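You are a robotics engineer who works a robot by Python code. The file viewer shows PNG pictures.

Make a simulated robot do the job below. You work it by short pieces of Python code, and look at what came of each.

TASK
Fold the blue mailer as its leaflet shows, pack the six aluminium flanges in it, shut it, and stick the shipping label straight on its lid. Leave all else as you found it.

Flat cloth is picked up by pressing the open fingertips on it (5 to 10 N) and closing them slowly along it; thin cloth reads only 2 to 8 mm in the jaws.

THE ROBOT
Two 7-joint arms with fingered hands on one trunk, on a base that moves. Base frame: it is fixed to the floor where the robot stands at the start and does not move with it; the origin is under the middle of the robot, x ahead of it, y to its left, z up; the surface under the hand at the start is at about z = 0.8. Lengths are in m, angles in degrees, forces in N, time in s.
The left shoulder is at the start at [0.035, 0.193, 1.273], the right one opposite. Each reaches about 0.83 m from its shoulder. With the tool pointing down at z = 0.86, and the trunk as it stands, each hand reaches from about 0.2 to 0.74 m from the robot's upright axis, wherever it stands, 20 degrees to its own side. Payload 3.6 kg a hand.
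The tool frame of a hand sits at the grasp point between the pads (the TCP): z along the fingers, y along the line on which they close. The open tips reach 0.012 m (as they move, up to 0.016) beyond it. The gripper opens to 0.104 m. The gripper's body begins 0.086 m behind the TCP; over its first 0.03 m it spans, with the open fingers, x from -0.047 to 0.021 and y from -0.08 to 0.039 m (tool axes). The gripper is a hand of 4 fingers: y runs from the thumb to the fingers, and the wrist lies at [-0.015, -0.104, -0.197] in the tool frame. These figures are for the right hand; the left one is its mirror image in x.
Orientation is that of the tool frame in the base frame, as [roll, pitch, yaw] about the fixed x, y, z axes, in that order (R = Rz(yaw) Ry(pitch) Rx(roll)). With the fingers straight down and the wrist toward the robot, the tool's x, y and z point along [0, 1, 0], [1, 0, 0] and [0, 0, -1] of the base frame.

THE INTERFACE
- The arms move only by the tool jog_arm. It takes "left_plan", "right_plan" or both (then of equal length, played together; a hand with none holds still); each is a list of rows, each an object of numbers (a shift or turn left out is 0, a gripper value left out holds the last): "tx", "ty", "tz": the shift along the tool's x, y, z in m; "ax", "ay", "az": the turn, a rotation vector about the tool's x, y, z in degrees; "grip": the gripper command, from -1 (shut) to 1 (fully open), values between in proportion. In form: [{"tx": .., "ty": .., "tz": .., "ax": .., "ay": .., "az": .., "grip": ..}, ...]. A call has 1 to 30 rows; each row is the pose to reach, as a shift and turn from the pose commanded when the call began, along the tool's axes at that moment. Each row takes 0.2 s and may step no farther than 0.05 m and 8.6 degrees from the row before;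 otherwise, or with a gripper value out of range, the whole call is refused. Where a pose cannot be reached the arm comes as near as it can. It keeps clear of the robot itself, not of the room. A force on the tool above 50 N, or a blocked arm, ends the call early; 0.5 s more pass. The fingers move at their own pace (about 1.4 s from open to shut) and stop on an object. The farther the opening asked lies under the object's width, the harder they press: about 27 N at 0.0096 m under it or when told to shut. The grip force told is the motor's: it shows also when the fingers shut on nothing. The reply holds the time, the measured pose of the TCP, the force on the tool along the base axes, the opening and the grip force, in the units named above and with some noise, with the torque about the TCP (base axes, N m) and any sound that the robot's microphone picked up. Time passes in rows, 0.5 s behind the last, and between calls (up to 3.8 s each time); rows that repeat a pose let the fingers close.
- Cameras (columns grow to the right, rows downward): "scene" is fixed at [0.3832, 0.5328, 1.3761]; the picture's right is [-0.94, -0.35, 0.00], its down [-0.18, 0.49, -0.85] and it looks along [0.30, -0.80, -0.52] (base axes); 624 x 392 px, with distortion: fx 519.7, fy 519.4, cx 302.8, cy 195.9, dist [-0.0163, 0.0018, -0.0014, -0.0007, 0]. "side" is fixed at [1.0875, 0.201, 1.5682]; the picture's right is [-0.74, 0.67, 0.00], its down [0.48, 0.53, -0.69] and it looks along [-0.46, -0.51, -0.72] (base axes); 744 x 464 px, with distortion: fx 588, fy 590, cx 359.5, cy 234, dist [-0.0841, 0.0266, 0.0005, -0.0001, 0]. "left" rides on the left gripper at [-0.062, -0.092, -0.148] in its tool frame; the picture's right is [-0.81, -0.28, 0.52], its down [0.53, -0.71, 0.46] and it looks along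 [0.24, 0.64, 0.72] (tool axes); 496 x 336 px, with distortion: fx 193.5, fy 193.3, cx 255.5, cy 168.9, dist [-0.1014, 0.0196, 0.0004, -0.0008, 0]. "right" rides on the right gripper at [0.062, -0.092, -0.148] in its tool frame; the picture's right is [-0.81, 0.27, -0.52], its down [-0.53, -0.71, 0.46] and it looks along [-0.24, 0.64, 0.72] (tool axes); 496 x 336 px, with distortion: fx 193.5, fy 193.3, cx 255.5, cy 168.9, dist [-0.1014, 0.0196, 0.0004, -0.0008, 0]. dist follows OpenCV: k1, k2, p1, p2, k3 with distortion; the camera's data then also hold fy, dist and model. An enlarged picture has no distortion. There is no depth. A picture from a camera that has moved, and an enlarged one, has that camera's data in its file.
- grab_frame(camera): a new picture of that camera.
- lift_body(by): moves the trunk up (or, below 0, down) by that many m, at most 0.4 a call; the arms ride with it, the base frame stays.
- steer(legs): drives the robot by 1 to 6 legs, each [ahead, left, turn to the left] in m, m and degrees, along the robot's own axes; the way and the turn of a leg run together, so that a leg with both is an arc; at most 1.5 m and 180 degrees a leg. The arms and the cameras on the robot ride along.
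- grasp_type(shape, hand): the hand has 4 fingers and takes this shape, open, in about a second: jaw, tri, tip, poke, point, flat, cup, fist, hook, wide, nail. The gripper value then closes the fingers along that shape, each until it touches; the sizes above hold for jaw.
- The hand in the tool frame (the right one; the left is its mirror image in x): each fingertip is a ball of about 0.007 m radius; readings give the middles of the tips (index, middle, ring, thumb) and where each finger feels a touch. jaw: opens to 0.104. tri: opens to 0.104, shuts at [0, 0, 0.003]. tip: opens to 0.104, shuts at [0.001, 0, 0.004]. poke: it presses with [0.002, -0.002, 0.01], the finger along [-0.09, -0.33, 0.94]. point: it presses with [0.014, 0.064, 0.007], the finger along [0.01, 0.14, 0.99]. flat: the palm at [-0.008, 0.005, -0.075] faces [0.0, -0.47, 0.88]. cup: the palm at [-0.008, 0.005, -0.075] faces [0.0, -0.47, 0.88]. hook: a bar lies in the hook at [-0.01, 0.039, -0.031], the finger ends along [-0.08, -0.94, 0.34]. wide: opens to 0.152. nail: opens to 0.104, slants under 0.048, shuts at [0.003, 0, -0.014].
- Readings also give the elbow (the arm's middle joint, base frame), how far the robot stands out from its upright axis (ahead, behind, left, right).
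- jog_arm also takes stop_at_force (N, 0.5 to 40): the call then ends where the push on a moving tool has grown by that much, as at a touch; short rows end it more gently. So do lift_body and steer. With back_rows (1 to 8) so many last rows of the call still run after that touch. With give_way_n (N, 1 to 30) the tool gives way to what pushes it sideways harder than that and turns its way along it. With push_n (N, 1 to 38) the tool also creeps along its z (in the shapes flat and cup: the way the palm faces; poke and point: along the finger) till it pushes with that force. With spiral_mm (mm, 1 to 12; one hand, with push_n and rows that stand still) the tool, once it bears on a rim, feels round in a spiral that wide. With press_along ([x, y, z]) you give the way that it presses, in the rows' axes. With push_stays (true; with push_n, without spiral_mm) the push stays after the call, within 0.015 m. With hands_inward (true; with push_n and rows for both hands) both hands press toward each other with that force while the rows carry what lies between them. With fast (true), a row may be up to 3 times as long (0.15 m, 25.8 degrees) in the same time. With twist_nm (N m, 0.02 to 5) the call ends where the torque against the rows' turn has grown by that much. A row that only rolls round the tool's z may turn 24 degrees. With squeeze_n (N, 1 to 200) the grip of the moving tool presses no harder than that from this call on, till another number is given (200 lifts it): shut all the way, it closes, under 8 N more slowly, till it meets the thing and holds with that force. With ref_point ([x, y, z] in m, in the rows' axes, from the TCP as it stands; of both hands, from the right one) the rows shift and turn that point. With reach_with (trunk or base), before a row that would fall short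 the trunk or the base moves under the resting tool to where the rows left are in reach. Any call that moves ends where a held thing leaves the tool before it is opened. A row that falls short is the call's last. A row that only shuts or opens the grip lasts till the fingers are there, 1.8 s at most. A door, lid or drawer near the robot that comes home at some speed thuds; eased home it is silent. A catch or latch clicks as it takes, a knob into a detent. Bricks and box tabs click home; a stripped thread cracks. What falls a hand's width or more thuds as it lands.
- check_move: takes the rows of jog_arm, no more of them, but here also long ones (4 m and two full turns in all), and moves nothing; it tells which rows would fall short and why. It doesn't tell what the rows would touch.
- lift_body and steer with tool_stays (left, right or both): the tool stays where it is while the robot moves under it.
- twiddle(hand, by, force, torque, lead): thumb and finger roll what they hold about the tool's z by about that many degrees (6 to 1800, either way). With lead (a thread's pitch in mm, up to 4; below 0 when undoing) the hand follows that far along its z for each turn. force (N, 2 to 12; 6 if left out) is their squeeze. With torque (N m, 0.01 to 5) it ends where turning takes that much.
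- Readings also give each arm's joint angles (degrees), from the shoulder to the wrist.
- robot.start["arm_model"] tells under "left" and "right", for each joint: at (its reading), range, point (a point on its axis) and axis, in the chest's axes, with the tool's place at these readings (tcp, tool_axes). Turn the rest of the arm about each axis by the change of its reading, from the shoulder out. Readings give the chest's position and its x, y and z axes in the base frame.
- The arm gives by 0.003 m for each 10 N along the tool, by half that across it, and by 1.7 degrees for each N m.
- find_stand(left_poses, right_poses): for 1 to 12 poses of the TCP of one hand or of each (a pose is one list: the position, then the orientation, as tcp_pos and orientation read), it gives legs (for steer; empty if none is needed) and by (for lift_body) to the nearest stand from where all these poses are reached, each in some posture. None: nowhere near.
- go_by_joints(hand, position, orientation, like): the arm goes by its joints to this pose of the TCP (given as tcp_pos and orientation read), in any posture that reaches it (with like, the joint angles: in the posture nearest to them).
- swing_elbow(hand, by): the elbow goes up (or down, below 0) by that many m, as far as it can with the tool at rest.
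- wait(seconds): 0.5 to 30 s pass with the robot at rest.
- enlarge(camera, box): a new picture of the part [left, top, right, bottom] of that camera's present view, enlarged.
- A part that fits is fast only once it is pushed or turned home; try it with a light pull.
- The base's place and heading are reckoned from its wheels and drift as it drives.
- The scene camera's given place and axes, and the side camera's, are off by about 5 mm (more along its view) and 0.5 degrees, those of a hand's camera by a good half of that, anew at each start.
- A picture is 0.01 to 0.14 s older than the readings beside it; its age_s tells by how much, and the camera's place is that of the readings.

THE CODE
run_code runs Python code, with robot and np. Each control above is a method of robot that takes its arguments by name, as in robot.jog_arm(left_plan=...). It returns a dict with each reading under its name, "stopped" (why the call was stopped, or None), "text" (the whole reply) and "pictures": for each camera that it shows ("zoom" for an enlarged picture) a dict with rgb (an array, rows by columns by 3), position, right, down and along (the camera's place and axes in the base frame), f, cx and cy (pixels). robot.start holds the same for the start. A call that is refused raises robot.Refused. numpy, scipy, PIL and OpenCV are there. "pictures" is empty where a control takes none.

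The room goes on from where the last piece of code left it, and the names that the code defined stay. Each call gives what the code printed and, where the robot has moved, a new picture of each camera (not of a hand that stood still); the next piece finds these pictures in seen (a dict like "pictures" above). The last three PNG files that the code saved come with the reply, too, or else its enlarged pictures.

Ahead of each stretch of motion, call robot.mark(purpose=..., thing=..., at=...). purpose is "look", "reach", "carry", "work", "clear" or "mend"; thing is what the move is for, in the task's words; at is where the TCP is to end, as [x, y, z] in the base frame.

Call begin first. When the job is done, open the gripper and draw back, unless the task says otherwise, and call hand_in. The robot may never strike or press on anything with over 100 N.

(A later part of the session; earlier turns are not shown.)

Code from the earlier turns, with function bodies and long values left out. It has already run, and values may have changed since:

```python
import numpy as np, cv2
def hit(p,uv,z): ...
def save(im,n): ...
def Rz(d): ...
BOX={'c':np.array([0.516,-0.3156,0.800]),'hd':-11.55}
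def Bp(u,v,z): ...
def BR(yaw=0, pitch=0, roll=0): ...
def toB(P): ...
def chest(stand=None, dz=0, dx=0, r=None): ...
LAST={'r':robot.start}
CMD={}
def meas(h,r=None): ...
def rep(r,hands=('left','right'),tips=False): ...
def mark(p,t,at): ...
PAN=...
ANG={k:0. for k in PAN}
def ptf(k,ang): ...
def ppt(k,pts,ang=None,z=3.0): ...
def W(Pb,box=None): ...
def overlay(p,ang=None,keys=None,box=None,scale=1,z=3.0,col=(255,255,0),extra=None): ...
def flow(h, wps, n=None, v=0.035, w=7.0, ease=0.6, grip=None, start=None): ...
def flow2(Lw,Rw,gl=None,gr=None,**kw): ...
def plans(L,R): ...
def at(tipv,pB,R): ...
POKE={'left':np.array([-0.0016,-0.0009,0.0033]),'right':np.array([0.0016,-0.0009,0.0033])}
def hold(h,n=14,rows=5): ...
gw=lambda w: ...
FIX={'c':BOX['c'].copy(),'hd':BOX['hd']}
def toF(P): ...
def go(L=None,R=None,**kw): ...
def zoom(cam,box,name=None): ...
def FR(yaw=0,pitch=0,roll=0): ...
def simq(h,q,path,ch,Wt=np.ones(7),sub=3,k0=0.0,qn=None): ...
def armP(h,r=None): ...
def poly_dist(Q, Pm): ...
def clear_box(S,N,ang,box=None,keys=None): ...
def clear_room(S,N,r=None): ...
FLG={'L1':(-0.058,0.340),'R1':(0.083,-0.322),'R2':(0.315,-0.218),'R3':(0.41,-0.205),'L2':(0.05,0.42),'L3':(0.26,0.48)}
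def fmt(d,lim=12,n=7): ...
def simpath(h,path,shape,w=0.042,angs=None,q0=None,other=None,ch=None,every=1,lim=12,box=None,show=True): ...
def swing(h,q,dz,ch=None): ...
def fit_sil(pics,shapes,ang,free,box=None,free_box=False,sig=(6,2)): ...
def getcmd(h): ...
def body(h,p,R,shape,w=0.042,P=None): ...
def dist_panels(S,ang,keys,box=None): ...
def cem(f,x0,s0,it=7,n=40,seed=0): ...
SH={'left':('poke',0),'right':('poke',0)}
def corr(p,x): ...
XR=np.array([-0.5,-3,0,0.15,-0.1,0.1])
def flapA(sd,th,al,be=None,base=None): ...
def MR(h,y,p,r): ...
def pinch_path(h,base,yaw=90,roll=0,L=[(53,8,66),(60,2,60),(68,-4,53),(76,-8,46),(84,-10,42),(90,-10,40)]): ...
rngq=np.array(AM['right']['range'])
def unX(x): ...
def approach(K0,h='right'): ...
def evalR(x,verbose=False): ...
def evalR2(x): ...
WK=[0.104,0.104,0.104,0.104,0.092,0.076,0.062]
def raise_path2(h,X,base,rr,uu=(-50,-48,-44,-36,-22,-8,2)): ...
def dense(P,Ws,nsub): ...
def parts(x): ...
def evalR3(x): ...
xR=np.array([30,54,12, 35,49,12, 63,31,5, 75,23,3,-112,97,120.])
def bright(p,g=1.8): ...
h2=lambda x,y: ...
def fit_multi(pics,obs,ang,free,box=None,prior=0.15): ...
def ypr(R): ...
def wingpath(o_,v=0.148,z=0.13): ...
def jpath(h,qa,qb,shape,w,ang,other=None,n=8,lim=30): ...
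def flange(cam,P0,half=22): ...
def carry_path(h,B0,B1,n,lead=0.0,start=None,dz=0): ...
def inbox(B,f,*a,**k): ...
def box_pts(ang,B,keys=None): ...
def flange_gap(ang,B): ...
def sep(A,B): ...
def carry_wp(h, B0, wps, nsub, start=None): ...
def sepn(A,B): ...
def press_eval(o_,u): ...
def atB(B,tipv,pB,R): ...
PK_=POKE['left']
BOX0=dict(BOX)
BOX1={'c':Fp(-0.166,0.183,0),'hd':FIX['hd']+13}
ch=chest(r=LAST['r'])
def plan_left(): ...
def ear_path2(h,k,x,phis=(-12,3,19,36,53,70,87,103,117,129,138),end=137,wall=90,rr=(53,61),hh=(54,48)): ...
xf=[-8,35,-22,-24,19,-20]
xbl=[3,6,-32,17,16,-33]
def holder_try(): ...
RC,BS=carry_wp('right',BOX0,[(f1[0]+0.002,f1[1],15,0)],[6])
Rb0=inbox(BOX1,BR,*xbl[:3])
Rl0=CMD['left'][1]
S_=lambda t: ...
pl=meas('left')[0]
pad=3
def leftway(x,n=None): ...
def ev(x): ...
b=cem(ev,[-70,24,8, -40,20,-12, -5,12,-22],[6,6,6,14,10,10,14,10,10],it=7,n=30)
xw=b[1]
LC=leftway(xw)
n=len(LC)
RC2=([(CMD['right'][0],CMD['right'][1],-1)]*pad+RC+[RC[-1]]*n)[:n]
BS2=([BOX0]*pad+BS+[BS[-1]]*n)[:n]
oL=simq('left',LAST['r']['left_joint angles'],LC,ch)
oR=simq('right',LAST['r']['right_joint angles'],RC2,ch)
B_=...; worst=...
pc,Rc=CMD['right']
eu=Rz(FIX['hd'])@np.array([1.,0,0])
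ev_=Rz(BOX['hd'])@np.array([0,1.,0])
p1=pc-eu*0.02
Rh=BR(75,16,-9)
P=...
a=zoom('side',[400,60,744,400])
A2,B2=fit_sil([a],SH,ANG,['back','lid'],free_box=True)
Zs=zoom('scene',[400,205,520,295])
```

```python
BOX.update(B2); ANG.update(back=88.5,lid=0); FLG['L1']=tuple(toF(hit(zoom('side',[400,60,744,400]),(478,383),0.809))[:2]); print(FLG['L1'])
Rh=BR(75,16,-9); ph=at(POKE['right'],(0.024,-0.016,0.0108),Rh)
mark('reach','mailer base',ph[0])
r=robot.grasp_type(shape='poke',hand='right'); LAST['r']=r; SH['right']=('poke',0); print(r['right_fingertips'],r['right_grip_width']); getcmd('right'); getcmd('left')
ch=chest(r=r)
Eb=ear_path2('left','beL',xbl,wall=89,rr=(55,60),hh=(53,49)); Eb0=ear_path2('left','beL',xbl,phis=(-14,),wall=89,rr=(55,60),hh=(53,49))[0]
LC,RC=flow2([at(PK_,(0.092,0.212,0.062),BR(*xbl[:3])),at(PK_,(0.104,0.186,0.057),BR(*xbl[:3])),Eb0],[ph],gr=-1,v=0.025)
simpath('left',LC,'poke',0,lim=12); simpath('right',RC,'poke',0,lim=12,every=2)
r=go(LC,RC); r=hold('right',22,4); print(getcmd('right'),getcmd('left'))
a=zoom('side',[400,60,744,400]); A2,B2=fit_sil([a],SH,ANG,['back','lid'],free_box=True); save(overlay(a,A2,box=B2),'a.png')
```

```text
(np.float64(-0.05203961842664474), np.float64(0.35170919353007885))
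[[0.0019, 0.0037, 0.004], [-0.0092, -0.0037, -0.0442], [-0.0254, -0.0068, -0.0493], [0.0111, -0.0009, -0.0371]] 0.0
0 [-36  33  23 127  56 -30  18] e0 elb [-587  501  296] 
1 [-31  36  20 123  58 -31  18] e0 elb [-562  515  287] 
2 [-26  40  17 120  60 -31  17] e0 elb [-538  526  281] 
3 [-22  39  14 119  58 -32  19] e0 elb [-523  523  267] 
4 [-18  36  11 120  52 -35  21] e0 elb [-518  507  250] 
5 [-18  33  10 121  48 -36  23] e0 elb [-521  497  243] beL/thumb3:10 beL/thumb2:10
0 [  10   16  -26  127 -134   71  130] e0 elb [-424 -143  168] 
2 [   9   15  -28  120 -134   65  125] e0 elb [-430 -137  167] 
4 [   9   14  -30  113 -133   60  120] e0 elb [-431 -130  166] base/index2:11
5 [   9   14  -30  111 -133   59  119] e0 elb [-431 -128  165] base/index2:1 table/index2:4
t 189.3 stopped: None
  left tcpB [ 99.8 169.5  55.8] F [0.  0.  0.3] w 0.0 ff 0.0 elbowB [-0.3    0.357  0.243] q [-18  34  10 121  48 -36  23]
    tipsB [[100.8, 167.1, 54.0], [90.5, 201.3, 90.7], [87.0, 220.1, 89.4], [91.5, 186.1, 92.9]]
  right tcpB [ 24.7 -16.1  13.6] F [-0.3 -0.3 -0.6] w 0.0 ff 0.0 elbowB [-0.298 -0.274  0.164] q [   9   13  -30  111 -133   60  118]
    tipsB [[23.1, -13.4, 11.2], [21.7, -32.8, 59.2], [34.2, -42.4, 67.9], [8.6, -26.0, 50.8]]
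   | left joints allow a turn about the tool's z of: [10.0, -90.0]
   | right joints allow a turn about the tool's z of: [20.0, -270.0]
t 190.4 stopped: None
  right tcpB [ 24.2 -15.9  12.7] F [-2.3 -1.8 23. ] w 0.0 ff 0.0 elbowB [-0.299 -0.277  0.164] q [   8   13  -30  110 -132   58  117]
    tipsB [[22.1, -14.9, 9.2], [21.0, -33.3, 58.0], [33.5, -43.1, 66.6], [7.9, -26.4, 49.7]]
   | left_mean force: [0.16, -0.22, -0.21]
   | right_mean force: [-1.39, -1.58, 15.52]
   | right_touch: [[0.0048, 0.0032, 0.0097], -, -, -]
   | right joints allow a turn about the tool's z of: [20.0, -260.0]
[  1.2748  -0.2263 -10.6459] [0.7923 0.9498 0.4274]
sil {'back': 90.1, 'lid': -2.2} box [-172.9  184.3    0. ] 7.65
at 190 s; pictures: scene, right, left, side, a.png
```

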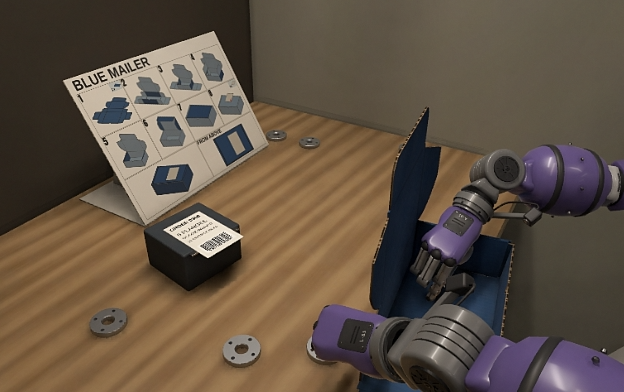

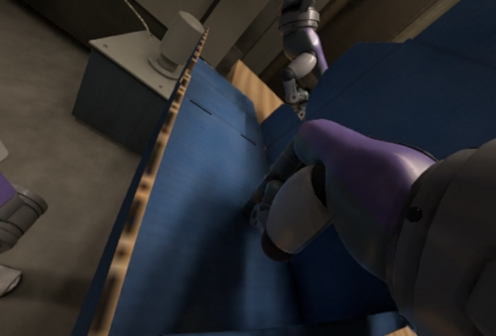

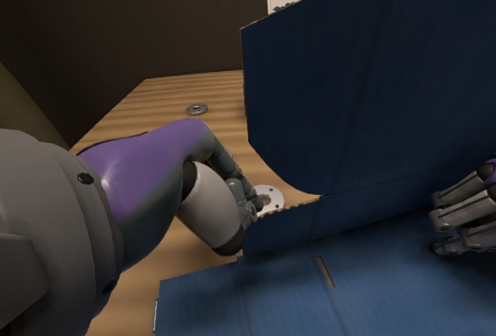

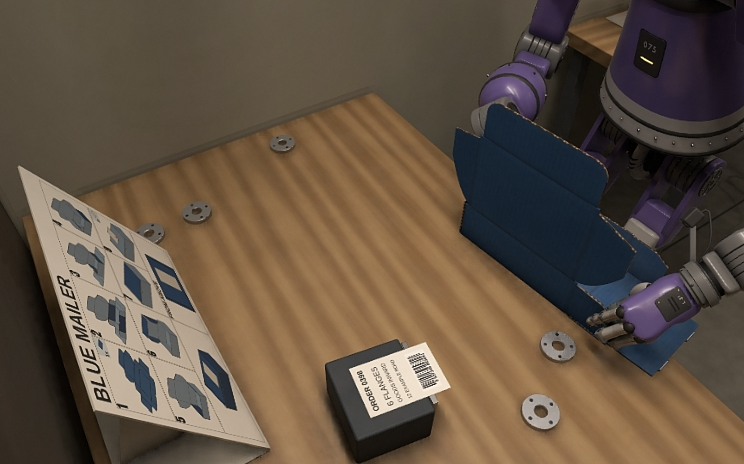

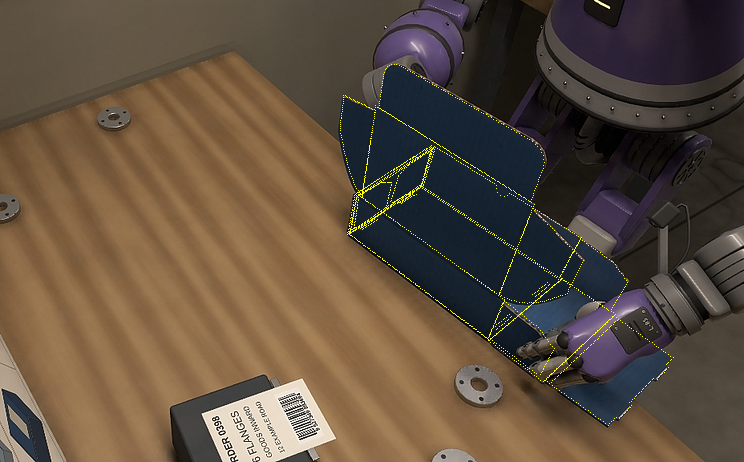

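```python
SRh=body('right',*meas('right'),'poke',0,armP('right')); phis=(-12,3,19,36,53,70,87,103,117,127,133)
Eb=ear_path2('left','beL',xbl,phis=phis,wall=89,rr=(56,60),hh=(53,49))
simpath('left',Eb[1:],'poke',0,angs=[dict(ANG,back=90,beL=max(p,0)) for p in phis[1:]],other=SRh,lim=9,every=2)
t=robot.check_move(**plans(Eb[1:],None))['text'].split('\n')[0]; print(t)
if 'every row' in t:
    mark('work','mailer back-left ear',Eb[-1][0])
    r=go(L=Eb[1:4],stop_at_force=4)
    if not r['stopped'] and np.linalg.norm(r['left_contact_force'])<3.5:
        r=go(L=Eb[4:]+[Eb[-1]])
    rep(r,['right'],True)
    a=zoom('side',[400,60,744,400]); A2,B2=fit_sil([a],SH,dict(ANG,beL=130),['back','lid'],free_box=True); save(overlay(a,A2,box=B2),'a.png')
    Zr=corr(zoom('right',[170,60,340,200]),XR); save(overlay(bright(Zr,2.0),A2,box=B2,keys=['base','back','beL','front','feL'],scale=2),'b.png')
```

```text
0 [-22  34  12 122  49 -34  22] e0 elb [-537  498  253] beL/index2:2
2 [-29  27  13 127  44 -30  21] e0 elb [-578  467  258] beL/index2:2
4 [-33  17  11 131  36 -27  20] e0 elb [-609  417  256] beL/index2:1
6 [-34   6   7 132  27 -25  17] e0 elb [-623  360  250] beL/index2:-0
8 [-32  -1   4 131  21 -23  15] e0 elb [-621  318  244] beL/index2:-1 beL/index1:8
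9 [-32  -3   3 131  20 -23  15] e0 elb [-618  308  242] beL/index2:-1 beL/index1:7
every row is in reach
t 193.6 stopped: None
  left tcpB [ 52.8 170.5  55.8] F [1.3 0.5 0. ] w 0.0 ff 0.0 elbowB [-0.363  0.334  0.259] q [-29  27  13 127  44 -30  21]
    tipsB [[52.2, 167.2, 54.1], [39.7, 201.4, 90.4], [35.1, 219.9, 89.0], [41.6, 186.3, 92.5]]
   | left_touch: [[-0.0058, -0.0055, 0.003], -, -, -]
   | right_touch: [[0.0045, 0.0039, 0.0107], -, -, -]
   | left joints allow a turn about the tool's z of: [290.0, -40.0]
t 195.4 stopped: None
  left tcpB [26.7 84.9 53.9] F [0.1 1.  1. ] w 0.0 ff 0.1 elbowB [-0.425  0.186  0.246] q [-32  -2   3 131  19 -23  16]
    tipsB [[28.0, 81.7, 53.0], [4.6, 112.6, 86.5], [-2.9, 130.1, 84.6], [8.7, 97.9, 89.0]]
   | left_touch: [[-0.0054, 0.0043, 0.011], -, -, -]
   | right_touch: [[0.0052, 0.0039, 0.0101], -, -, -]
   | left joints allow a turn about the tool's z of: [290.0, 0.0]
t 195.4 stopped: None
  right tcpB [ 24.2 -16.2  12.3] F [-2.5 -1.8 20.9] w 0.0 ff 0.0 elbowB [-0.296 -0.275  0.168] q [   8   14  -30  110 -132   58  117]
    tipsB [[23.3, -14.7, 9.3], [20.9, -33.6, 57.6], [33.4, -43.4, 66.3], [7.9, -26.7, 49.3]]
   | left_touch: [[-0.0054, 0.0043, 0.011], -, -, -]
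   | right_touch: [[0.0052, 0.0039, 0.0101], -, -, -]
   | left joints allow a turn about the tool's z of: [290.0, 0.0]
sil {'back': 90.3, 'lid': -1.7} box [-173.5  184.3    0. ] 7.6
at 195 s; pictures: scene, left, side, a.png, b.png
```

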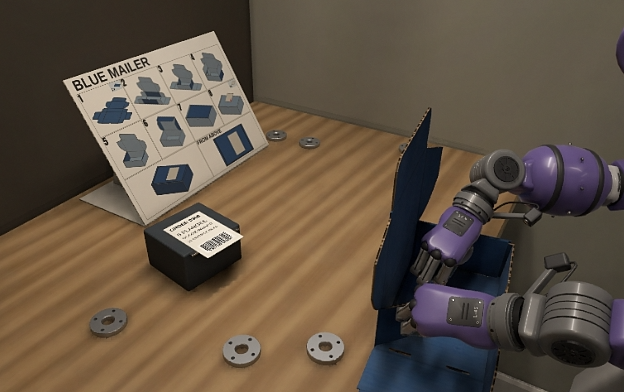

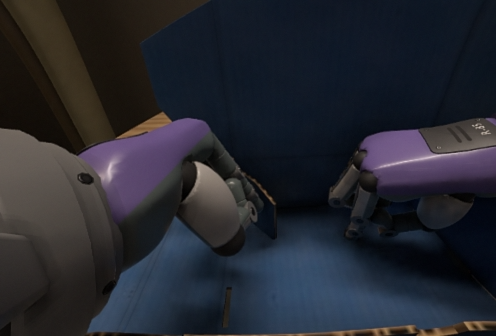

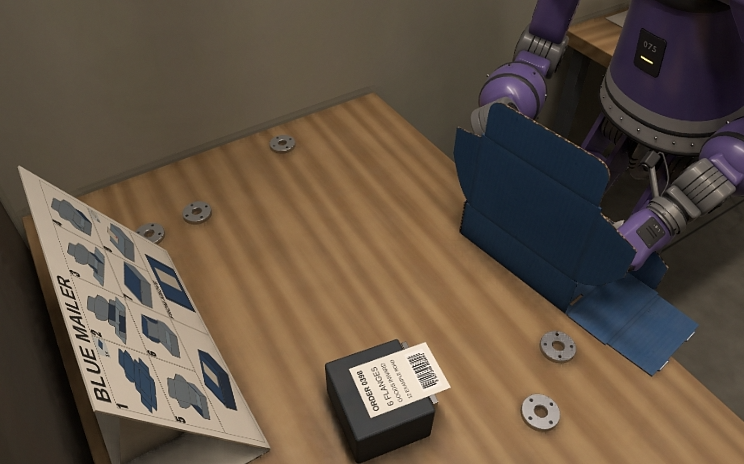

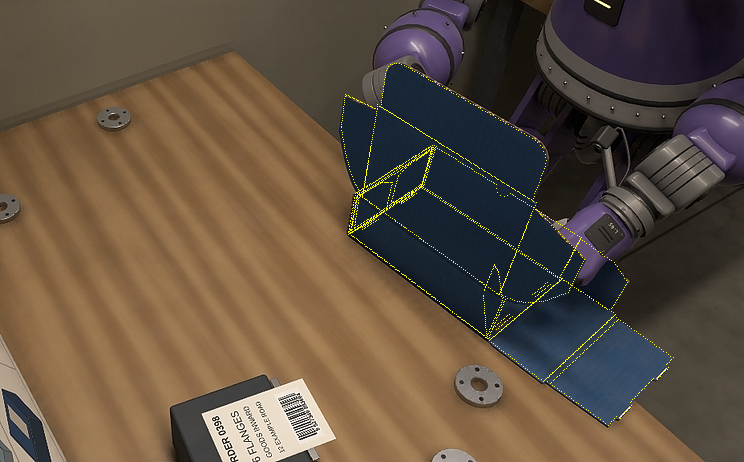

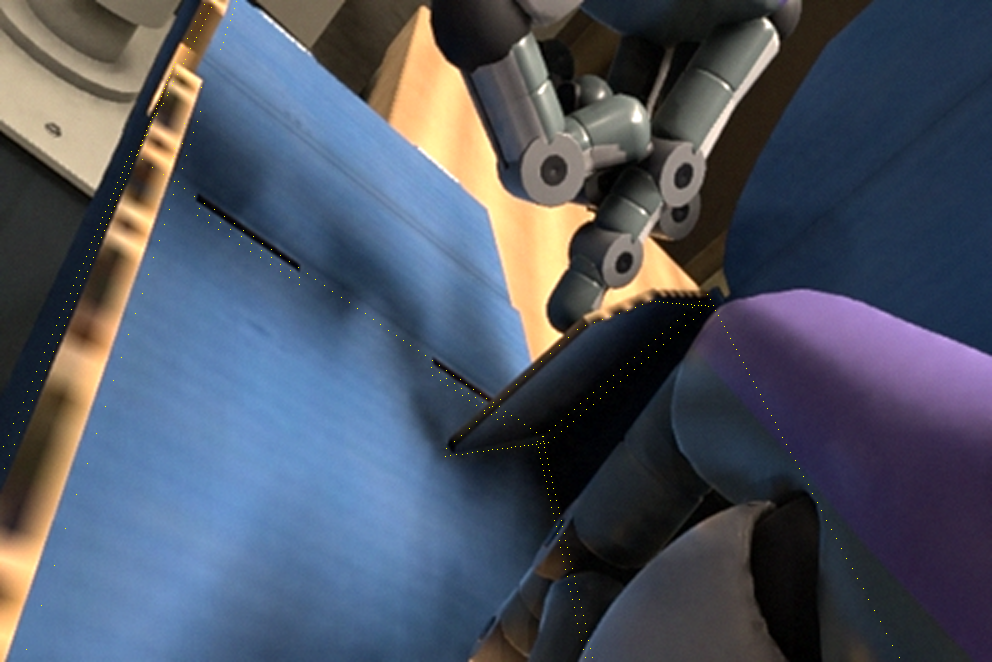

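```python
ANG.update(beL=90,back=89.5,front=88,lid=-1); ch=chest(r=LAST['r'])
retb=ear_path2('left','beL',xbl,phis=(112,88),wall=89,rr=(56,58),hh=(56,52)); retb[1]=(retb[1][0]+np.array([0,0,0.018]),retb[1][1])
phis=(-12,3,19,36,53,70,87,103,117,127,134)
Ef=ear_path2('left','feL',xf,phis=phis,wall=89,rr=(55,58),hh=(55,52)); Rf0=BR(*xf[:3])
Wf=flow('left',retb+[at(PK_,(-0.03,0.165,0.093),BR(6,25,-28)),at(PK_,(-0.088,0.185,0.09),BR(-5,33,-23)),at(PK_,(-0.106,0.176,0.07),Rf0),Ef[0]],v=0.03)
o=simpath('left',Wf,'poke',0,other=SRh,lim=12)
o2=simpath('left',Ef[1:],'poke',0,angs=[dict(ANG,front=90,feL=max(p,0)) for p in phis[1:]],other=SRh,lim=9,q0=o[-1][0])
print(robot.check_move(**plans(Wf+Ef[1:],None))['text'].split('\n')[0])
```

```text
0 [-33   2   5 132  22 -24  18] e0 elb [-622  336  248] beL/index1:-1 beL/index2:-0 beL/middle2:2 beL/middle1:2 beL/index0:10 beL/middle0:10
1 [-34   8   8 134  26 -27  20] e0 elb [-623  368  253] beL/index2:-7 beL/index1:10
2 [-37  14  11 136  31 -25  20] e0 elb [-628  401  269] 
3 [-47  19  12 136  33 -10  17] e0 elb [-650  430  314] 
4 [-56  25  11 133  33   7  14] e0 elb [-659  462  359] 
5 [-63  32   9 129  30  21  15] e0 elb [-654  490  393] 
6 [-65  34   7 125  26  30  14] e0 elb [-650  499  404] 
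7 [-62  34   3 120  23  33  13] e0 elb [-647  497  389] 
8 [-58  33   1 119  23  32  12] e0 elb [-644  494  374] feL/index2:9
0 [-57  34   2 119  24  30  13] e0 elb [-638  499  369] feL/index2:0
1 [-55  37   3 121  25  25  14] e0 elb [-627  511  366] feL/index2:-0
2 [-53  39   3 123  26  19  15] e0 elb [-615  520  360] feL/index2:-0
3 [-50  41   3 125  27  13  16] e0 elb [-604  527  353] feL/index2:-0
4 [-47  42   2 126  27   7  16] e0 elb [-594  530  343] feL/index2:-1
5 [-44  42   1 128  27   2  16] e0 elb [-585  531  333] feL/index2:-1
6 [-41  42  -1 130  27  -4  16] e0 elb [-578  530  323] feL/index2:-1
7 [-39  42  -3 131  27  -8  15] e0 elb [-574  527  314] feL/index2:-1 feL/thumb3:4 feL/thumb2:4
8 [-37  41  -5 132  26 -11  15] e0 elb [-572  525  309] feL/index2:-1 feL/thumb3:1 feL/thumb2:1 front/thumb2:7
9 [-37  41  -6 132  26 -13  15] e0 elb [-571  523  306] feL/thumb3:-1 feL/thumb2:-1 feL/index2:-0 front/thumb2:5 front/thumb1:8 feL/index1:9
every row is in reach
at 195 s; pictures: scene, side
```

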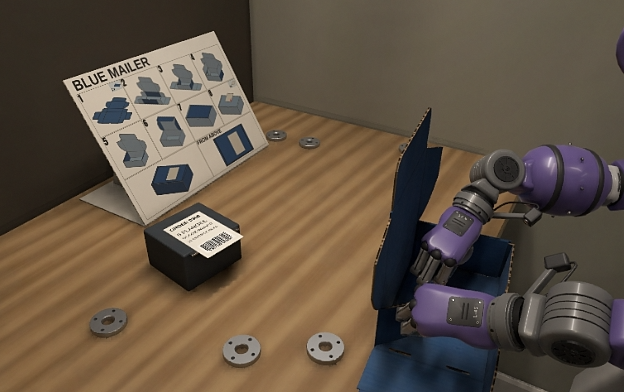

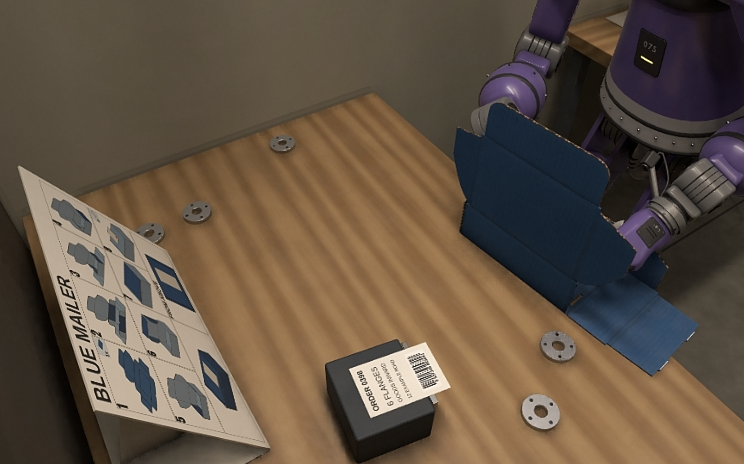

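```python
xf=[-8,35,-22,-24,15,-20]; Ef=ear_path2('left','feL',xf,phis=phis,wall=89,rr=(55,58),hh=(55,53))
simpath('left',Ef[-3:],'poke',0,angs=[dict(ANG,front=90,feL=max(p,0)) for p in phis[-3:]],other=SRh,lim=12,q0=o2[-4][0])
mark('reach','mailer front-left ear',Wf[-1][0]); r=go(L=Wf)
mark('work','mailer front-left ear',Ef[-1][0]); r=go(L=Ef[1:]+[Ef[-1]]); rep(r,['right'],True)
a=zoom('side',[400,60,744,400]); A2,B2=fit_sil([a],SH,dict(ANG,feL=130),['back','lid'],free_box=True); save(overlay(a,A2,box=B2),'a.png')
Zr=corr(zoom('right',[130,30,330,200]),XR); save(overlay(bright(Zr,2.0),A2,box=B2,keys=['base','back','beL','front','feL'],scale=2),'b.png')
```

```text
0 [-38  42  -2 133  27 -14  17] e0 elb [-571  528  312] feL/index2:-1 feL/thumb3:6 feL/thumb2:6 feL/index1:10
1 [-36  41  -4 134  27 -18  17] e0 elb [-568  525  306] feL/index2:-1 feL/thumb3:3 feL/thumb2:3 feL/index1:10 front/thumb2:11
2 [-35  41  -5 134  27 -20  17] e0 elb [-567  523  303] feL/index2:-0 feL/thumb3:3 feL/thumb2:3 front/thumb2:9 feL/index1:10
t 197.6 stopped: None
  left tcpB [-98.4 172.   58.8] F [-0.6 -0.2 -0.4] w 0.0 ff 0.0 elbowB [-0.428  0.37   0.374] q [-58  33   1 119  23  32  12]
    tipsB [[-98.1, 167.5, 58.2], [-121.2, 201.0, 89.8], [-122.0, 220.1, 90.2], [-122.7, 185.6, 89.6]]
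   | right_touch: [[0.005, 0.0049, 0.0107], -, -, -]
   | left joints allow a turn about the tool's z of: [170.0, -50.0]
t 200.3 stopped: None
  left tcpB [-29.1  84.8  57.6] F [0.  1.8 1. ] w 0.0 ff 0.0 elbowB [-0.343  0.388  0.305] q [-36  41  -5 134  27 -19  16]
    tipsB [[-26.0, 79.1, 56.2], [-33.2, 113.0, 96.4], [-28.7, 131.5, 98.5], [-38.7, 98.7, 95.5]]
   | left_touch: [[-0.0059, 0.0022, 0.0065], -, -, -]
   | right_touch: [[0.0048, 0.0051, 0.0101], -, -, -]
   | left joints allow a turn about the tool's z of: [40.0, -40.0]
t 200.3 stopped: None
  right tcpB [ 24.6 -16.7  12. ] F [-5.8 -6.3 21.8] w 0.0 ff 0.2 elbowB [-0.297 -0.276  0.166] q [   8   14  -30  110 -132   58  117]
    tipsB [[23.8, -13.6, 9.9], [21.4, -34.0, 57.4], [33.9, -43.8, 66.0], [8.3, -27.1, 49.0]]
   | left_touch: [[-0.0059, 0.0022, 0.0065], -, -, -]
   | right_touch: [[0.0048, 0.0051, 0.0101], -, -, -]
   | left joints allow a turn about the tool's z of: [40.0, -40.0]
sil {'back': 88.9, 'lid': -0.6} box [-173.8  184.8    0. ] 7.54
at 200 s; pictures: scene, left, side, a.png, b.png
```

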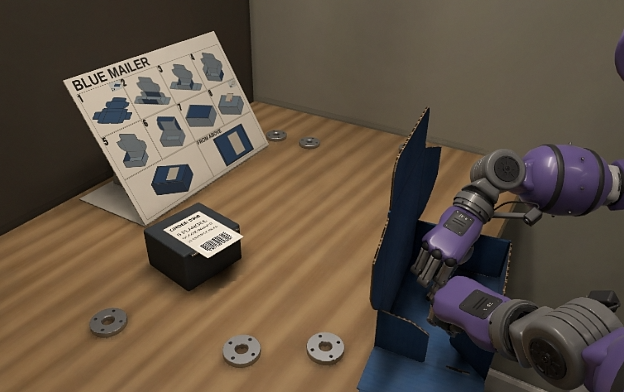

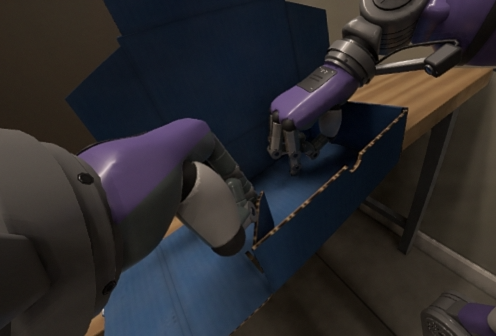

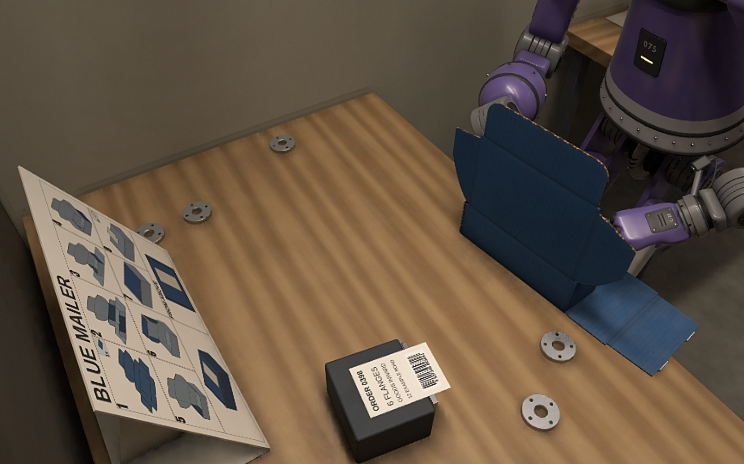

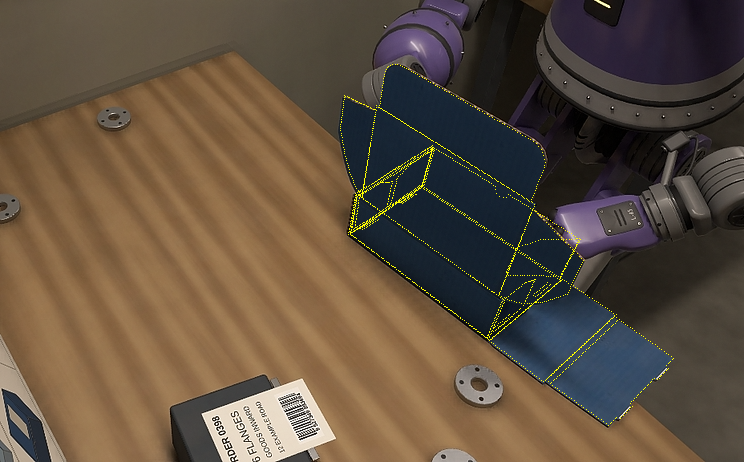

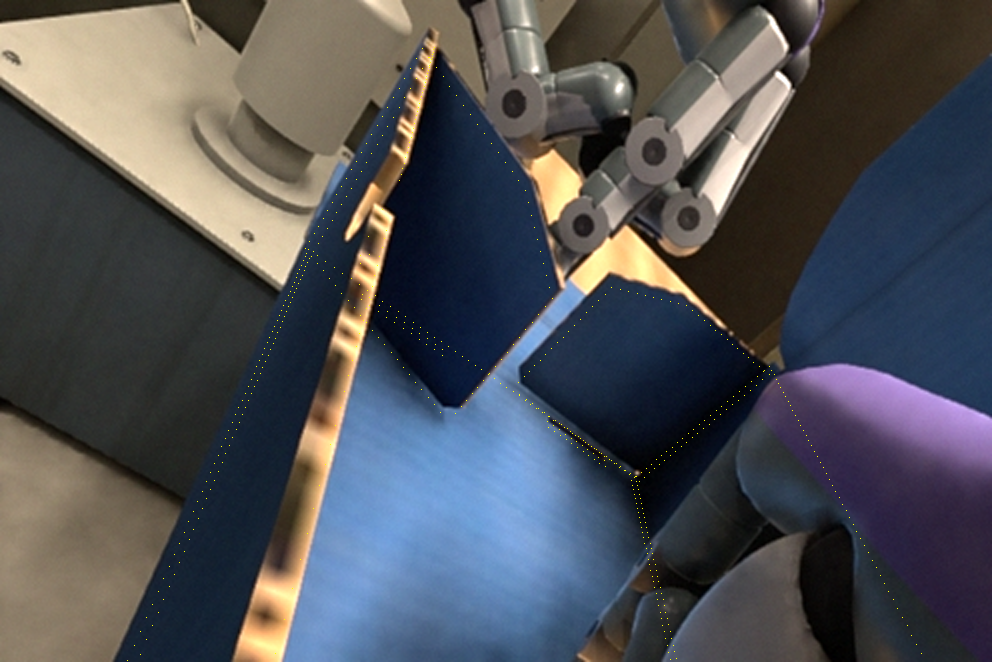

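```python
BOX.update(B2); sc=zoom('scene',[340,90,520,340]); a=zoom('side',[440,90,710,390])
A2,B2=fit_sil([a],SH,dict(ANG,feL=130,back=89),['lid','wingL','wingR','tuck'],free_box=False)
Zl=zoom('left',[50,0,250,160]); save(overlay(bright(Zl,2.0),A2,keys=['lid','wingL','tuck','back'],scale=2),'a.png'); save(overlay(bright(sc,1.6),A2,keys=['lid','wingL','tuck','back','base','sideL'],scale=2),'b.png')
ANG.update(back=89,lid=A2['lid'],wingL=A2['wingL'],wingR=A2['wingR'],feL=88,beL=87,front=88)
A0=dict(ANG); X=unX(xR); rr=np.interp(np.arange(7),[0,2,4,6],[97,120,128,140])
PK,AK,rat=raise_path2('left',X,A0,rr); pre,under=approach(PK[0],'left'); pre=(pre[0]-Rz(BOX['hd'])@np.array([0.012,0,0]),pre[1]); print(np.round(rat,2))
for th in (55,62,68,74,80,86):
    a_=flapA('L',th,12,base=A0); E=W(ppt('inL',[(np.interp(v,[201.5,274.5],[74,71]),v) for v in np.linspace(201.5,274.5,20)],a_,1.5)); 
    R_,t_=ptf('wingL',a_); q=(toB(E)-t_)@R_; ins=poly_dist(q[:,:2],np.array(PAN['wingL'][3])/1000)<0.001
    print(th,'gap to wing',((q[ins,2]-0.003)*1000).min().round(1) if ins.any() else None)
```

```text
sil {'lid': -0.8, 'wingL': 0.4, 'wingR': 14.6, 'tuck': -1.0} box [-173.8  184.8    0. ] 7.54
[0.   0.26 0.   0.   0.   0.   0.  ]
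55 gap to wing None
62 gap to wing 5.5
68 gap to wing 4.3
74 gap to wing 3.6
80 gap to wing 3.1
86 gap to wing 2.9
at 200 s; pictures: a.png, b.png
```

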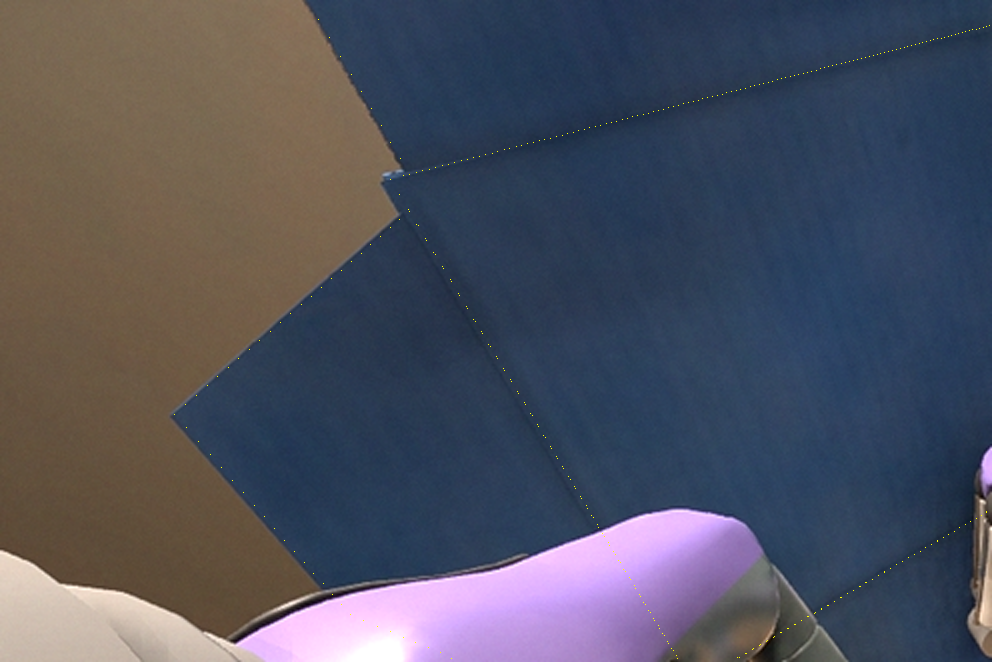

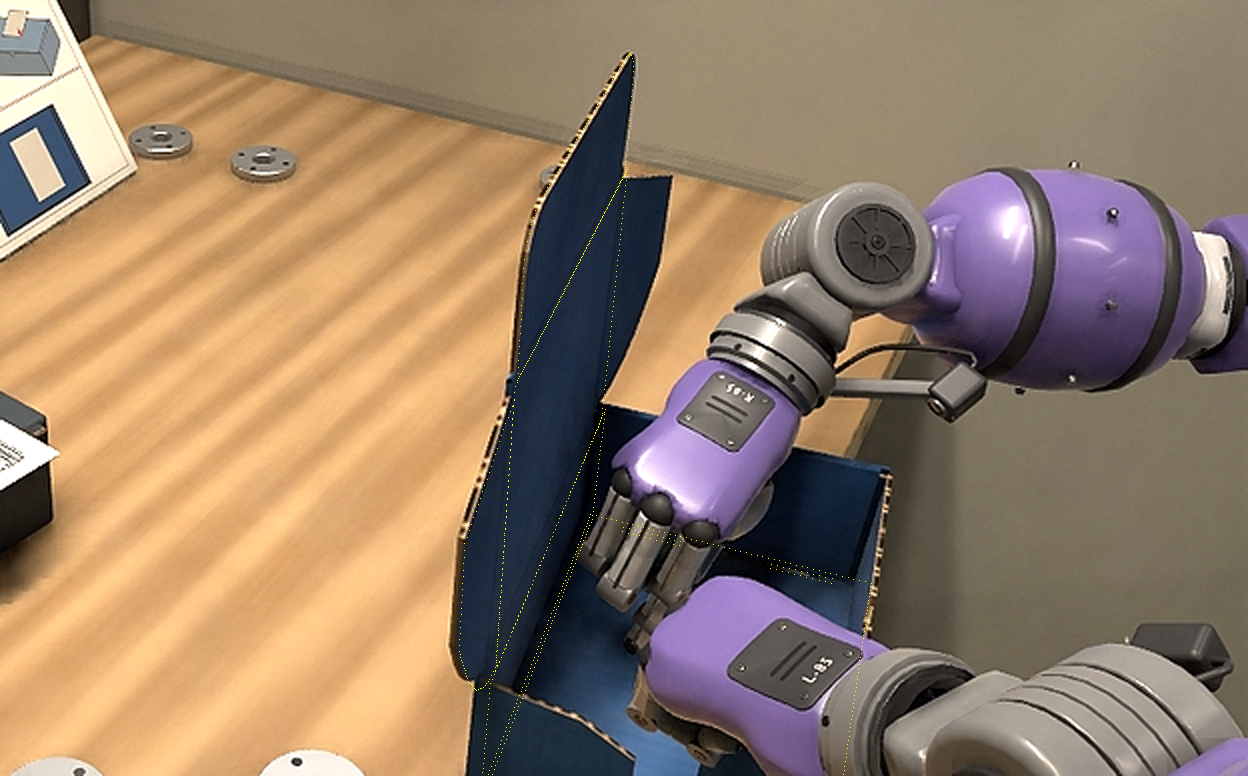

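```python
ch=chest(r=LAST['r'])
retf=ear_path2('left','feL',xf,phis=(113,88,62),wall=89,rr=(56,57),hh=(55,54))
wayL=[at(PK_,(-0.095,0.195,0.042),MR('left',18,38,16)),at(PK_,(-0.16,0.21,0.0),MR('left',25,50,13))]
P1=flow('left',retf+wayL); o=simpath('left',P1,'poke',0,angs=A0,other=SRh,lim=14)
PP,AP,WP=pinch_path('left',A0,yaw=88); print(np.round(WP,3))
P2=flow('left',[pre,under],start=P1[-1][:2],grip=1); P3,W3=dense([under]+PK+PP,[0.104]+WK+WP,[1,3,3,3,3,3,3]+[1]*6)
qa=o[-1][0]
for dz in (0,-0.03,-0.06,-0.09):
    qs=swing('left',qa,dz); o2=simq('left',qs,P2+P3,ch); Q=np.array([x[0] for x in o2])
    print(dz,qs.round(0),Q[len(P2)-1].round(0),Q[len(P2)+9].round(0),Q[-1].round(0),'mg',np.minimum(Q-rngq[:,0],rngq[:,1]-Q).min().round(0),'err',round(max(x[2] for x in o2)*1000),'dq',np.abs(np.diff(Q,axis=0)).max().round(0))
```

```text
0 [-38  42  -2 133  27 -14  17] e0 elb [-571  528  313] feL/thumb3:1 feL/thumb2:1 feL/index2:8 feL/index1:9 feL/middle2:14 feL/middle1:14
1 [-43  43   1 130  28  -4  17] e0 elb [-583  532  331] feL/index2:-2 feL/index1:10
2 [-50  42   4 126  27  10  16] e0 elb [-599  531  353] 
3 [-55  42   3 119  24  25  15] e0 elb [-609  531  371] 
4 [-56  40   1 111  20  40  13] e0 elb [-618  523  372] 
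5 [-53  39  -3 101  16  53  13] e0 elb [-617  518  360] 
6 [-49  38  -7  91  13  63  13] e0 elb [-615  508  341] 
7 [-45  36 -10  84  10  70  13] e0 elb [-612  500  325] 
[0.06  0.056 0.048 0.036 0.022 0.012]
0 [-45.  36. -10.  84.  10.  70.  13.] [-13.  30. -19.  43.   2.  86.  22.] [-62.  62.   9. 114.  12.  45.  20.] [-62. 134.  16. 129.   5. -16.  56.] mg 0.0 err 34 dq 17.0
-0.03 [-44.  13.  17.  84. -24.  73.  38.] [-13.  19.  11.  43. -28.  88.  34.] [-52.  36.  21. 114. -32.  50.  60.] [  18.   64.  -41.  129. -122.   57.  149.] mg 12.0 err 0 dq 23.0
-0.06 [-37.  -0.  34.  84. -44.  82.  52.] [-11.  12.  29.  43. -47.  93.  40.] [-41.  17.  32. 114. -56.  66.  79.] [   2.   48.  -18.  129. -124.   73.  138.] mg 14.0 err 0 dq 17.0
-0.09 [-28. -10.  51.  84. -60.  93.  61.] [ -7.   7.  46.  43. -64.  99.  44.] [-29.   2.  45. 114. -71.  85.  89.] [  -3.   25.   -2.  129. -132.   92.  122.] mg 11.0 err 0 dq 17.0
at 200 s; pictures: none, as the robot has not moved
```

```python
mark('reach','mailer left side wall',under[0])
r=go(L=P1)
r=robot.swing_elbow(hand='left',by=-0.08); rep(r,['left'])
r=robot.grasp_type(shape='jaw',hand='left'); rep(r,['left'],True); SH['left']=('jaw',0.104); print(getcmd('left'))
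ch=chest(r=r); P2=flow('left',[pre,under],grip=1)
simpath('left',P2,'jaw',0.104,angs=A0,lim=25)
t=robot.check_move(**plans(P2,None))['text'].split('\n')[0]; print(t)
if 'every row' in t:
    r=go(L=P2,squeeze_n=18)
    a=zoom('side',[400,60,744,400]); A2,B2=fit_sil([a],SH,ANG,['back'],free_box=True); save(overlay(a,A2,box=B2),'a.png')
    Zr=corr(zoom('right',[130,30,330,200]),XR); save(overlay(bright(Zr,2.0),A2,box=B2,keys=['base','back','beL','front','feL'],scale=2),'b.png')
```

```text
t 202.6 stopped: None
  left tcpB [-161.4  214.5    3.6] F [-0.   0.3 -0.3] w 0.0 ff 0.0 elbowB [-0.391  0.37   0.328] q [-45  36 -10  84  10  70  13]
    tipsB [[-160.5, 211.0, 3.1], [-186.1, 247.2, 28.8], [-183.4, 266.1, 30.1], [-190.3, 232.5, 27.2]]
   | right_touch: [[0.0032, 0.0098, 0.0113], -, -, -]
   | left joints allow a turn about the tool's z of: [130.0, -100.0]
t 204.3 stopped: None
  left tcpB [-160.6  214.     1.5] F [ 0.2 -1.1 -0.1] w 0.0 ff 0.1 elbowB [-0.438  0.2    0.262] q [-35  -3  38  85 -48  84  54]
   | right_touch: [[0.0043, 0.0084, 0.0105], -, -, -]
t 205.2 stopped: None
  left tcpB [-161.1  213.9    1.7] F [0.8 0.2 0.3] w 0.0961 ff 0.0 elbowB [-0.44   0.199  0.258] q [-35  -3  38  84 -48  84  54]
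    tipsB [[-130.6, 191.6, 42.2], [-119.4, 204.2, 39.8], [-114.0, 219.7, 36.7], [-192.3, 226.7, -43.5]]
   | right_touch: [[0.0039, 0.0081, 0.0107], -, -, -]
[0.4772 1.4148 1.7837]
0 [-31   1  38  74 -47  89  51] e0 elb [-616  345  241] 
1 [-23   6  37  57 -48  95  44] e0 elb [-580  372  217] 
2 [-16  10  35  45 -49 100  39] e0 elb [-547  391  202] 
3 [-12  11  34  43 -50  97  40] e0 elb [-528  394  193] inL/ring1:18 inL/ring2:19 inL/ring0:21 inL/middle1:22 inL/middle2:23
4 [-10  11  34  45 -51  94  42] e0 elb [-519  392  189] inL/middle0:8 inL/middle1:8 inL/ring1:8 inL/ring0:8 inL/index1:10 inL/index0:10 inL/index2:17
every row is in reach
t 207.0 stopped: None
  left tcpB [-88.6 226.4 -87.6] F [-0.1 -0.  -0.3] w 0.1014 ff 0.0 elbowB [-0.312  0.266  0.197] q [-12  14  24  44 -42  92  38]
    tipsB [[-61.0, 202.5, -42.2], [-49.5, 214.9, -43.0], [-41.8, 228.7, -43.5], [-117.7, 242.8, -137.4]]
   | right_touch: [[0.0042, 0.0074, 0.0102], -, -, -]
   | left joints allow a turn about the tool's z of: [360.0, -310.0]
sil {'back': 89.1} box [-171.8  190.     0. ] 7.43
at 207 s; pictures: scene, left, side, a.png, b.png
```

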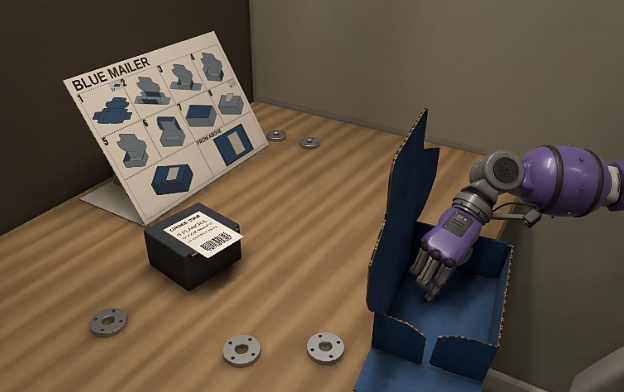

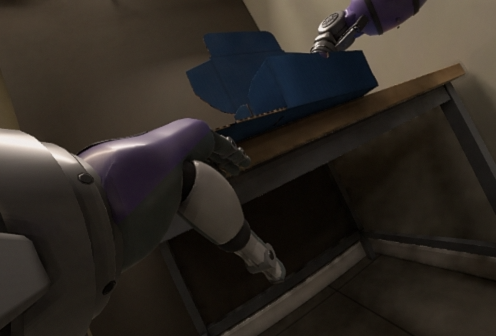

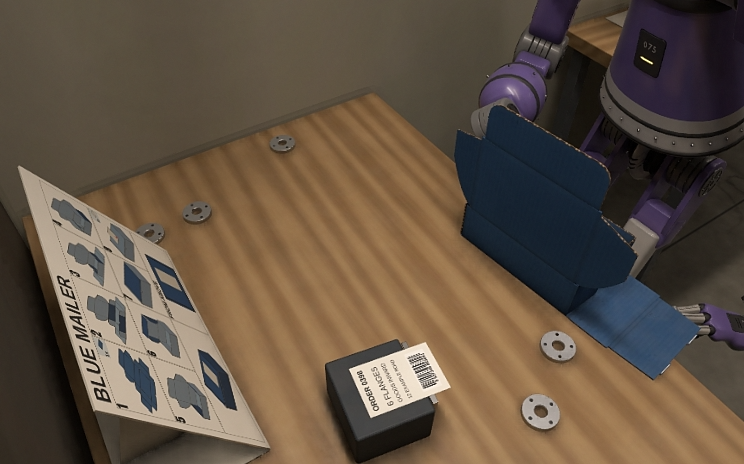

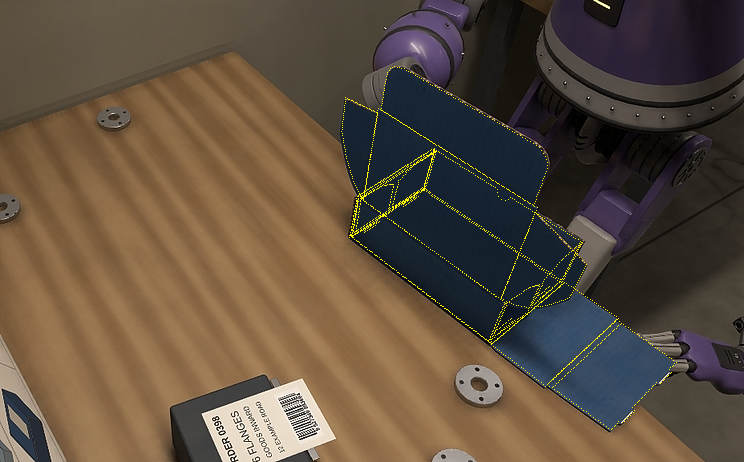

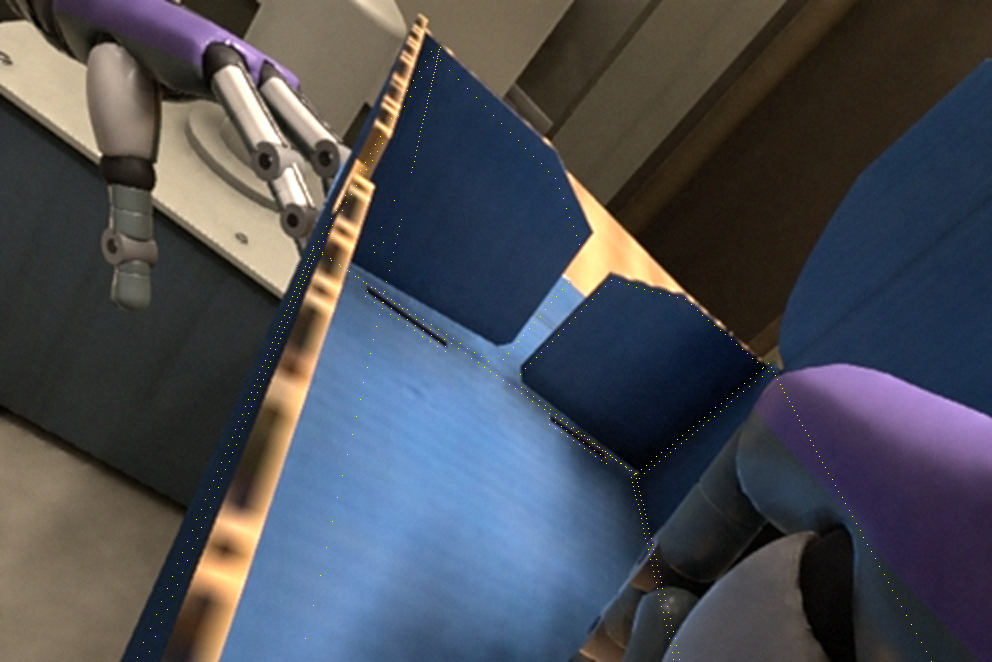

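```python
BOX.update(B2)
obs=[(0,'front',(-151.5,116,1.5),h2(422,20)),(0,'feL',(-146,163,3),h2(557,152)),(0,'feL',(-132,188,3),h2(591,234)),(0,'feL',(-84,188,3),h2(515,338)),(0,'feL',(-80,184,3),h2(497,344)),(0,'base',(-55,112,3),h2(368,289)),(0,'base',(-26,112,3),h2(446,344)),(0,'base',(26,112,3),h2(551,419)),(0,'beL',(134,188,3),h2(610,276)),(0,'beL',(84,188,3),h2(521,368)),(0,'base',(75.5,114,3),h2(637,472)),(0,'front',(-151.5,-10.5,1.5),h2(362,175))]
Af,Bs=fit_multi([Zr],obs,dict(ANG),['front','feL','back','beL'])
Zs=zoom('scene',[365,300,515,392]); save(overlay(bright(Zs,1.8),Af,keys=['front','feL','beL','base'],scale=2),'a.png')
Zs2=zoom('scene',[470,225,530,285]); save(cv2.resize(bright(Zs2,2.2)['rgb'],None,fx=1.5,fy=1.5),'b.png')
print((ppt('feL',[(-149.5,115.5),(-146,163)],Af,1.5)*1000).round(1)); rep(LAST['r'],['right'],True)
```

```text
{'front': 84.0, 'feL': 86.4, 'back': 89.8, 'beL': 86.3} offs [-0.2 -0.1  2.4  0.8] res [0.4 1.4 0.7 1.5 0.2 1.8 0.8 1.2 0.7 0.5 0.9 0.5]
[[-84.6 115.5  73.6]
 [-37.1 118.5  75.1]]
t 207.0 stopped: None
  right tcpB [ 22.5 -19.5   9.7] F [ 0.5  0.4 22. ] w 0.0 ff 0.0 elbowB [-0.299 -0.281  0.162] q [   8   13  -30  110 -132   58  117]
    tipsB [[22.8, -13.8, 6.7], [19.2, -37.1, 55.0], [31.7, -46.9, 63.6], [6.2, -30.1, 46.6]]
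   | right_touch: [[0.0042, 0.0074, 0.0102], -, -, -]
   | left joints allow a turn about the tool's z of: [360.0, -310.0]
at 207 s; pictures: a.png, b.png
```

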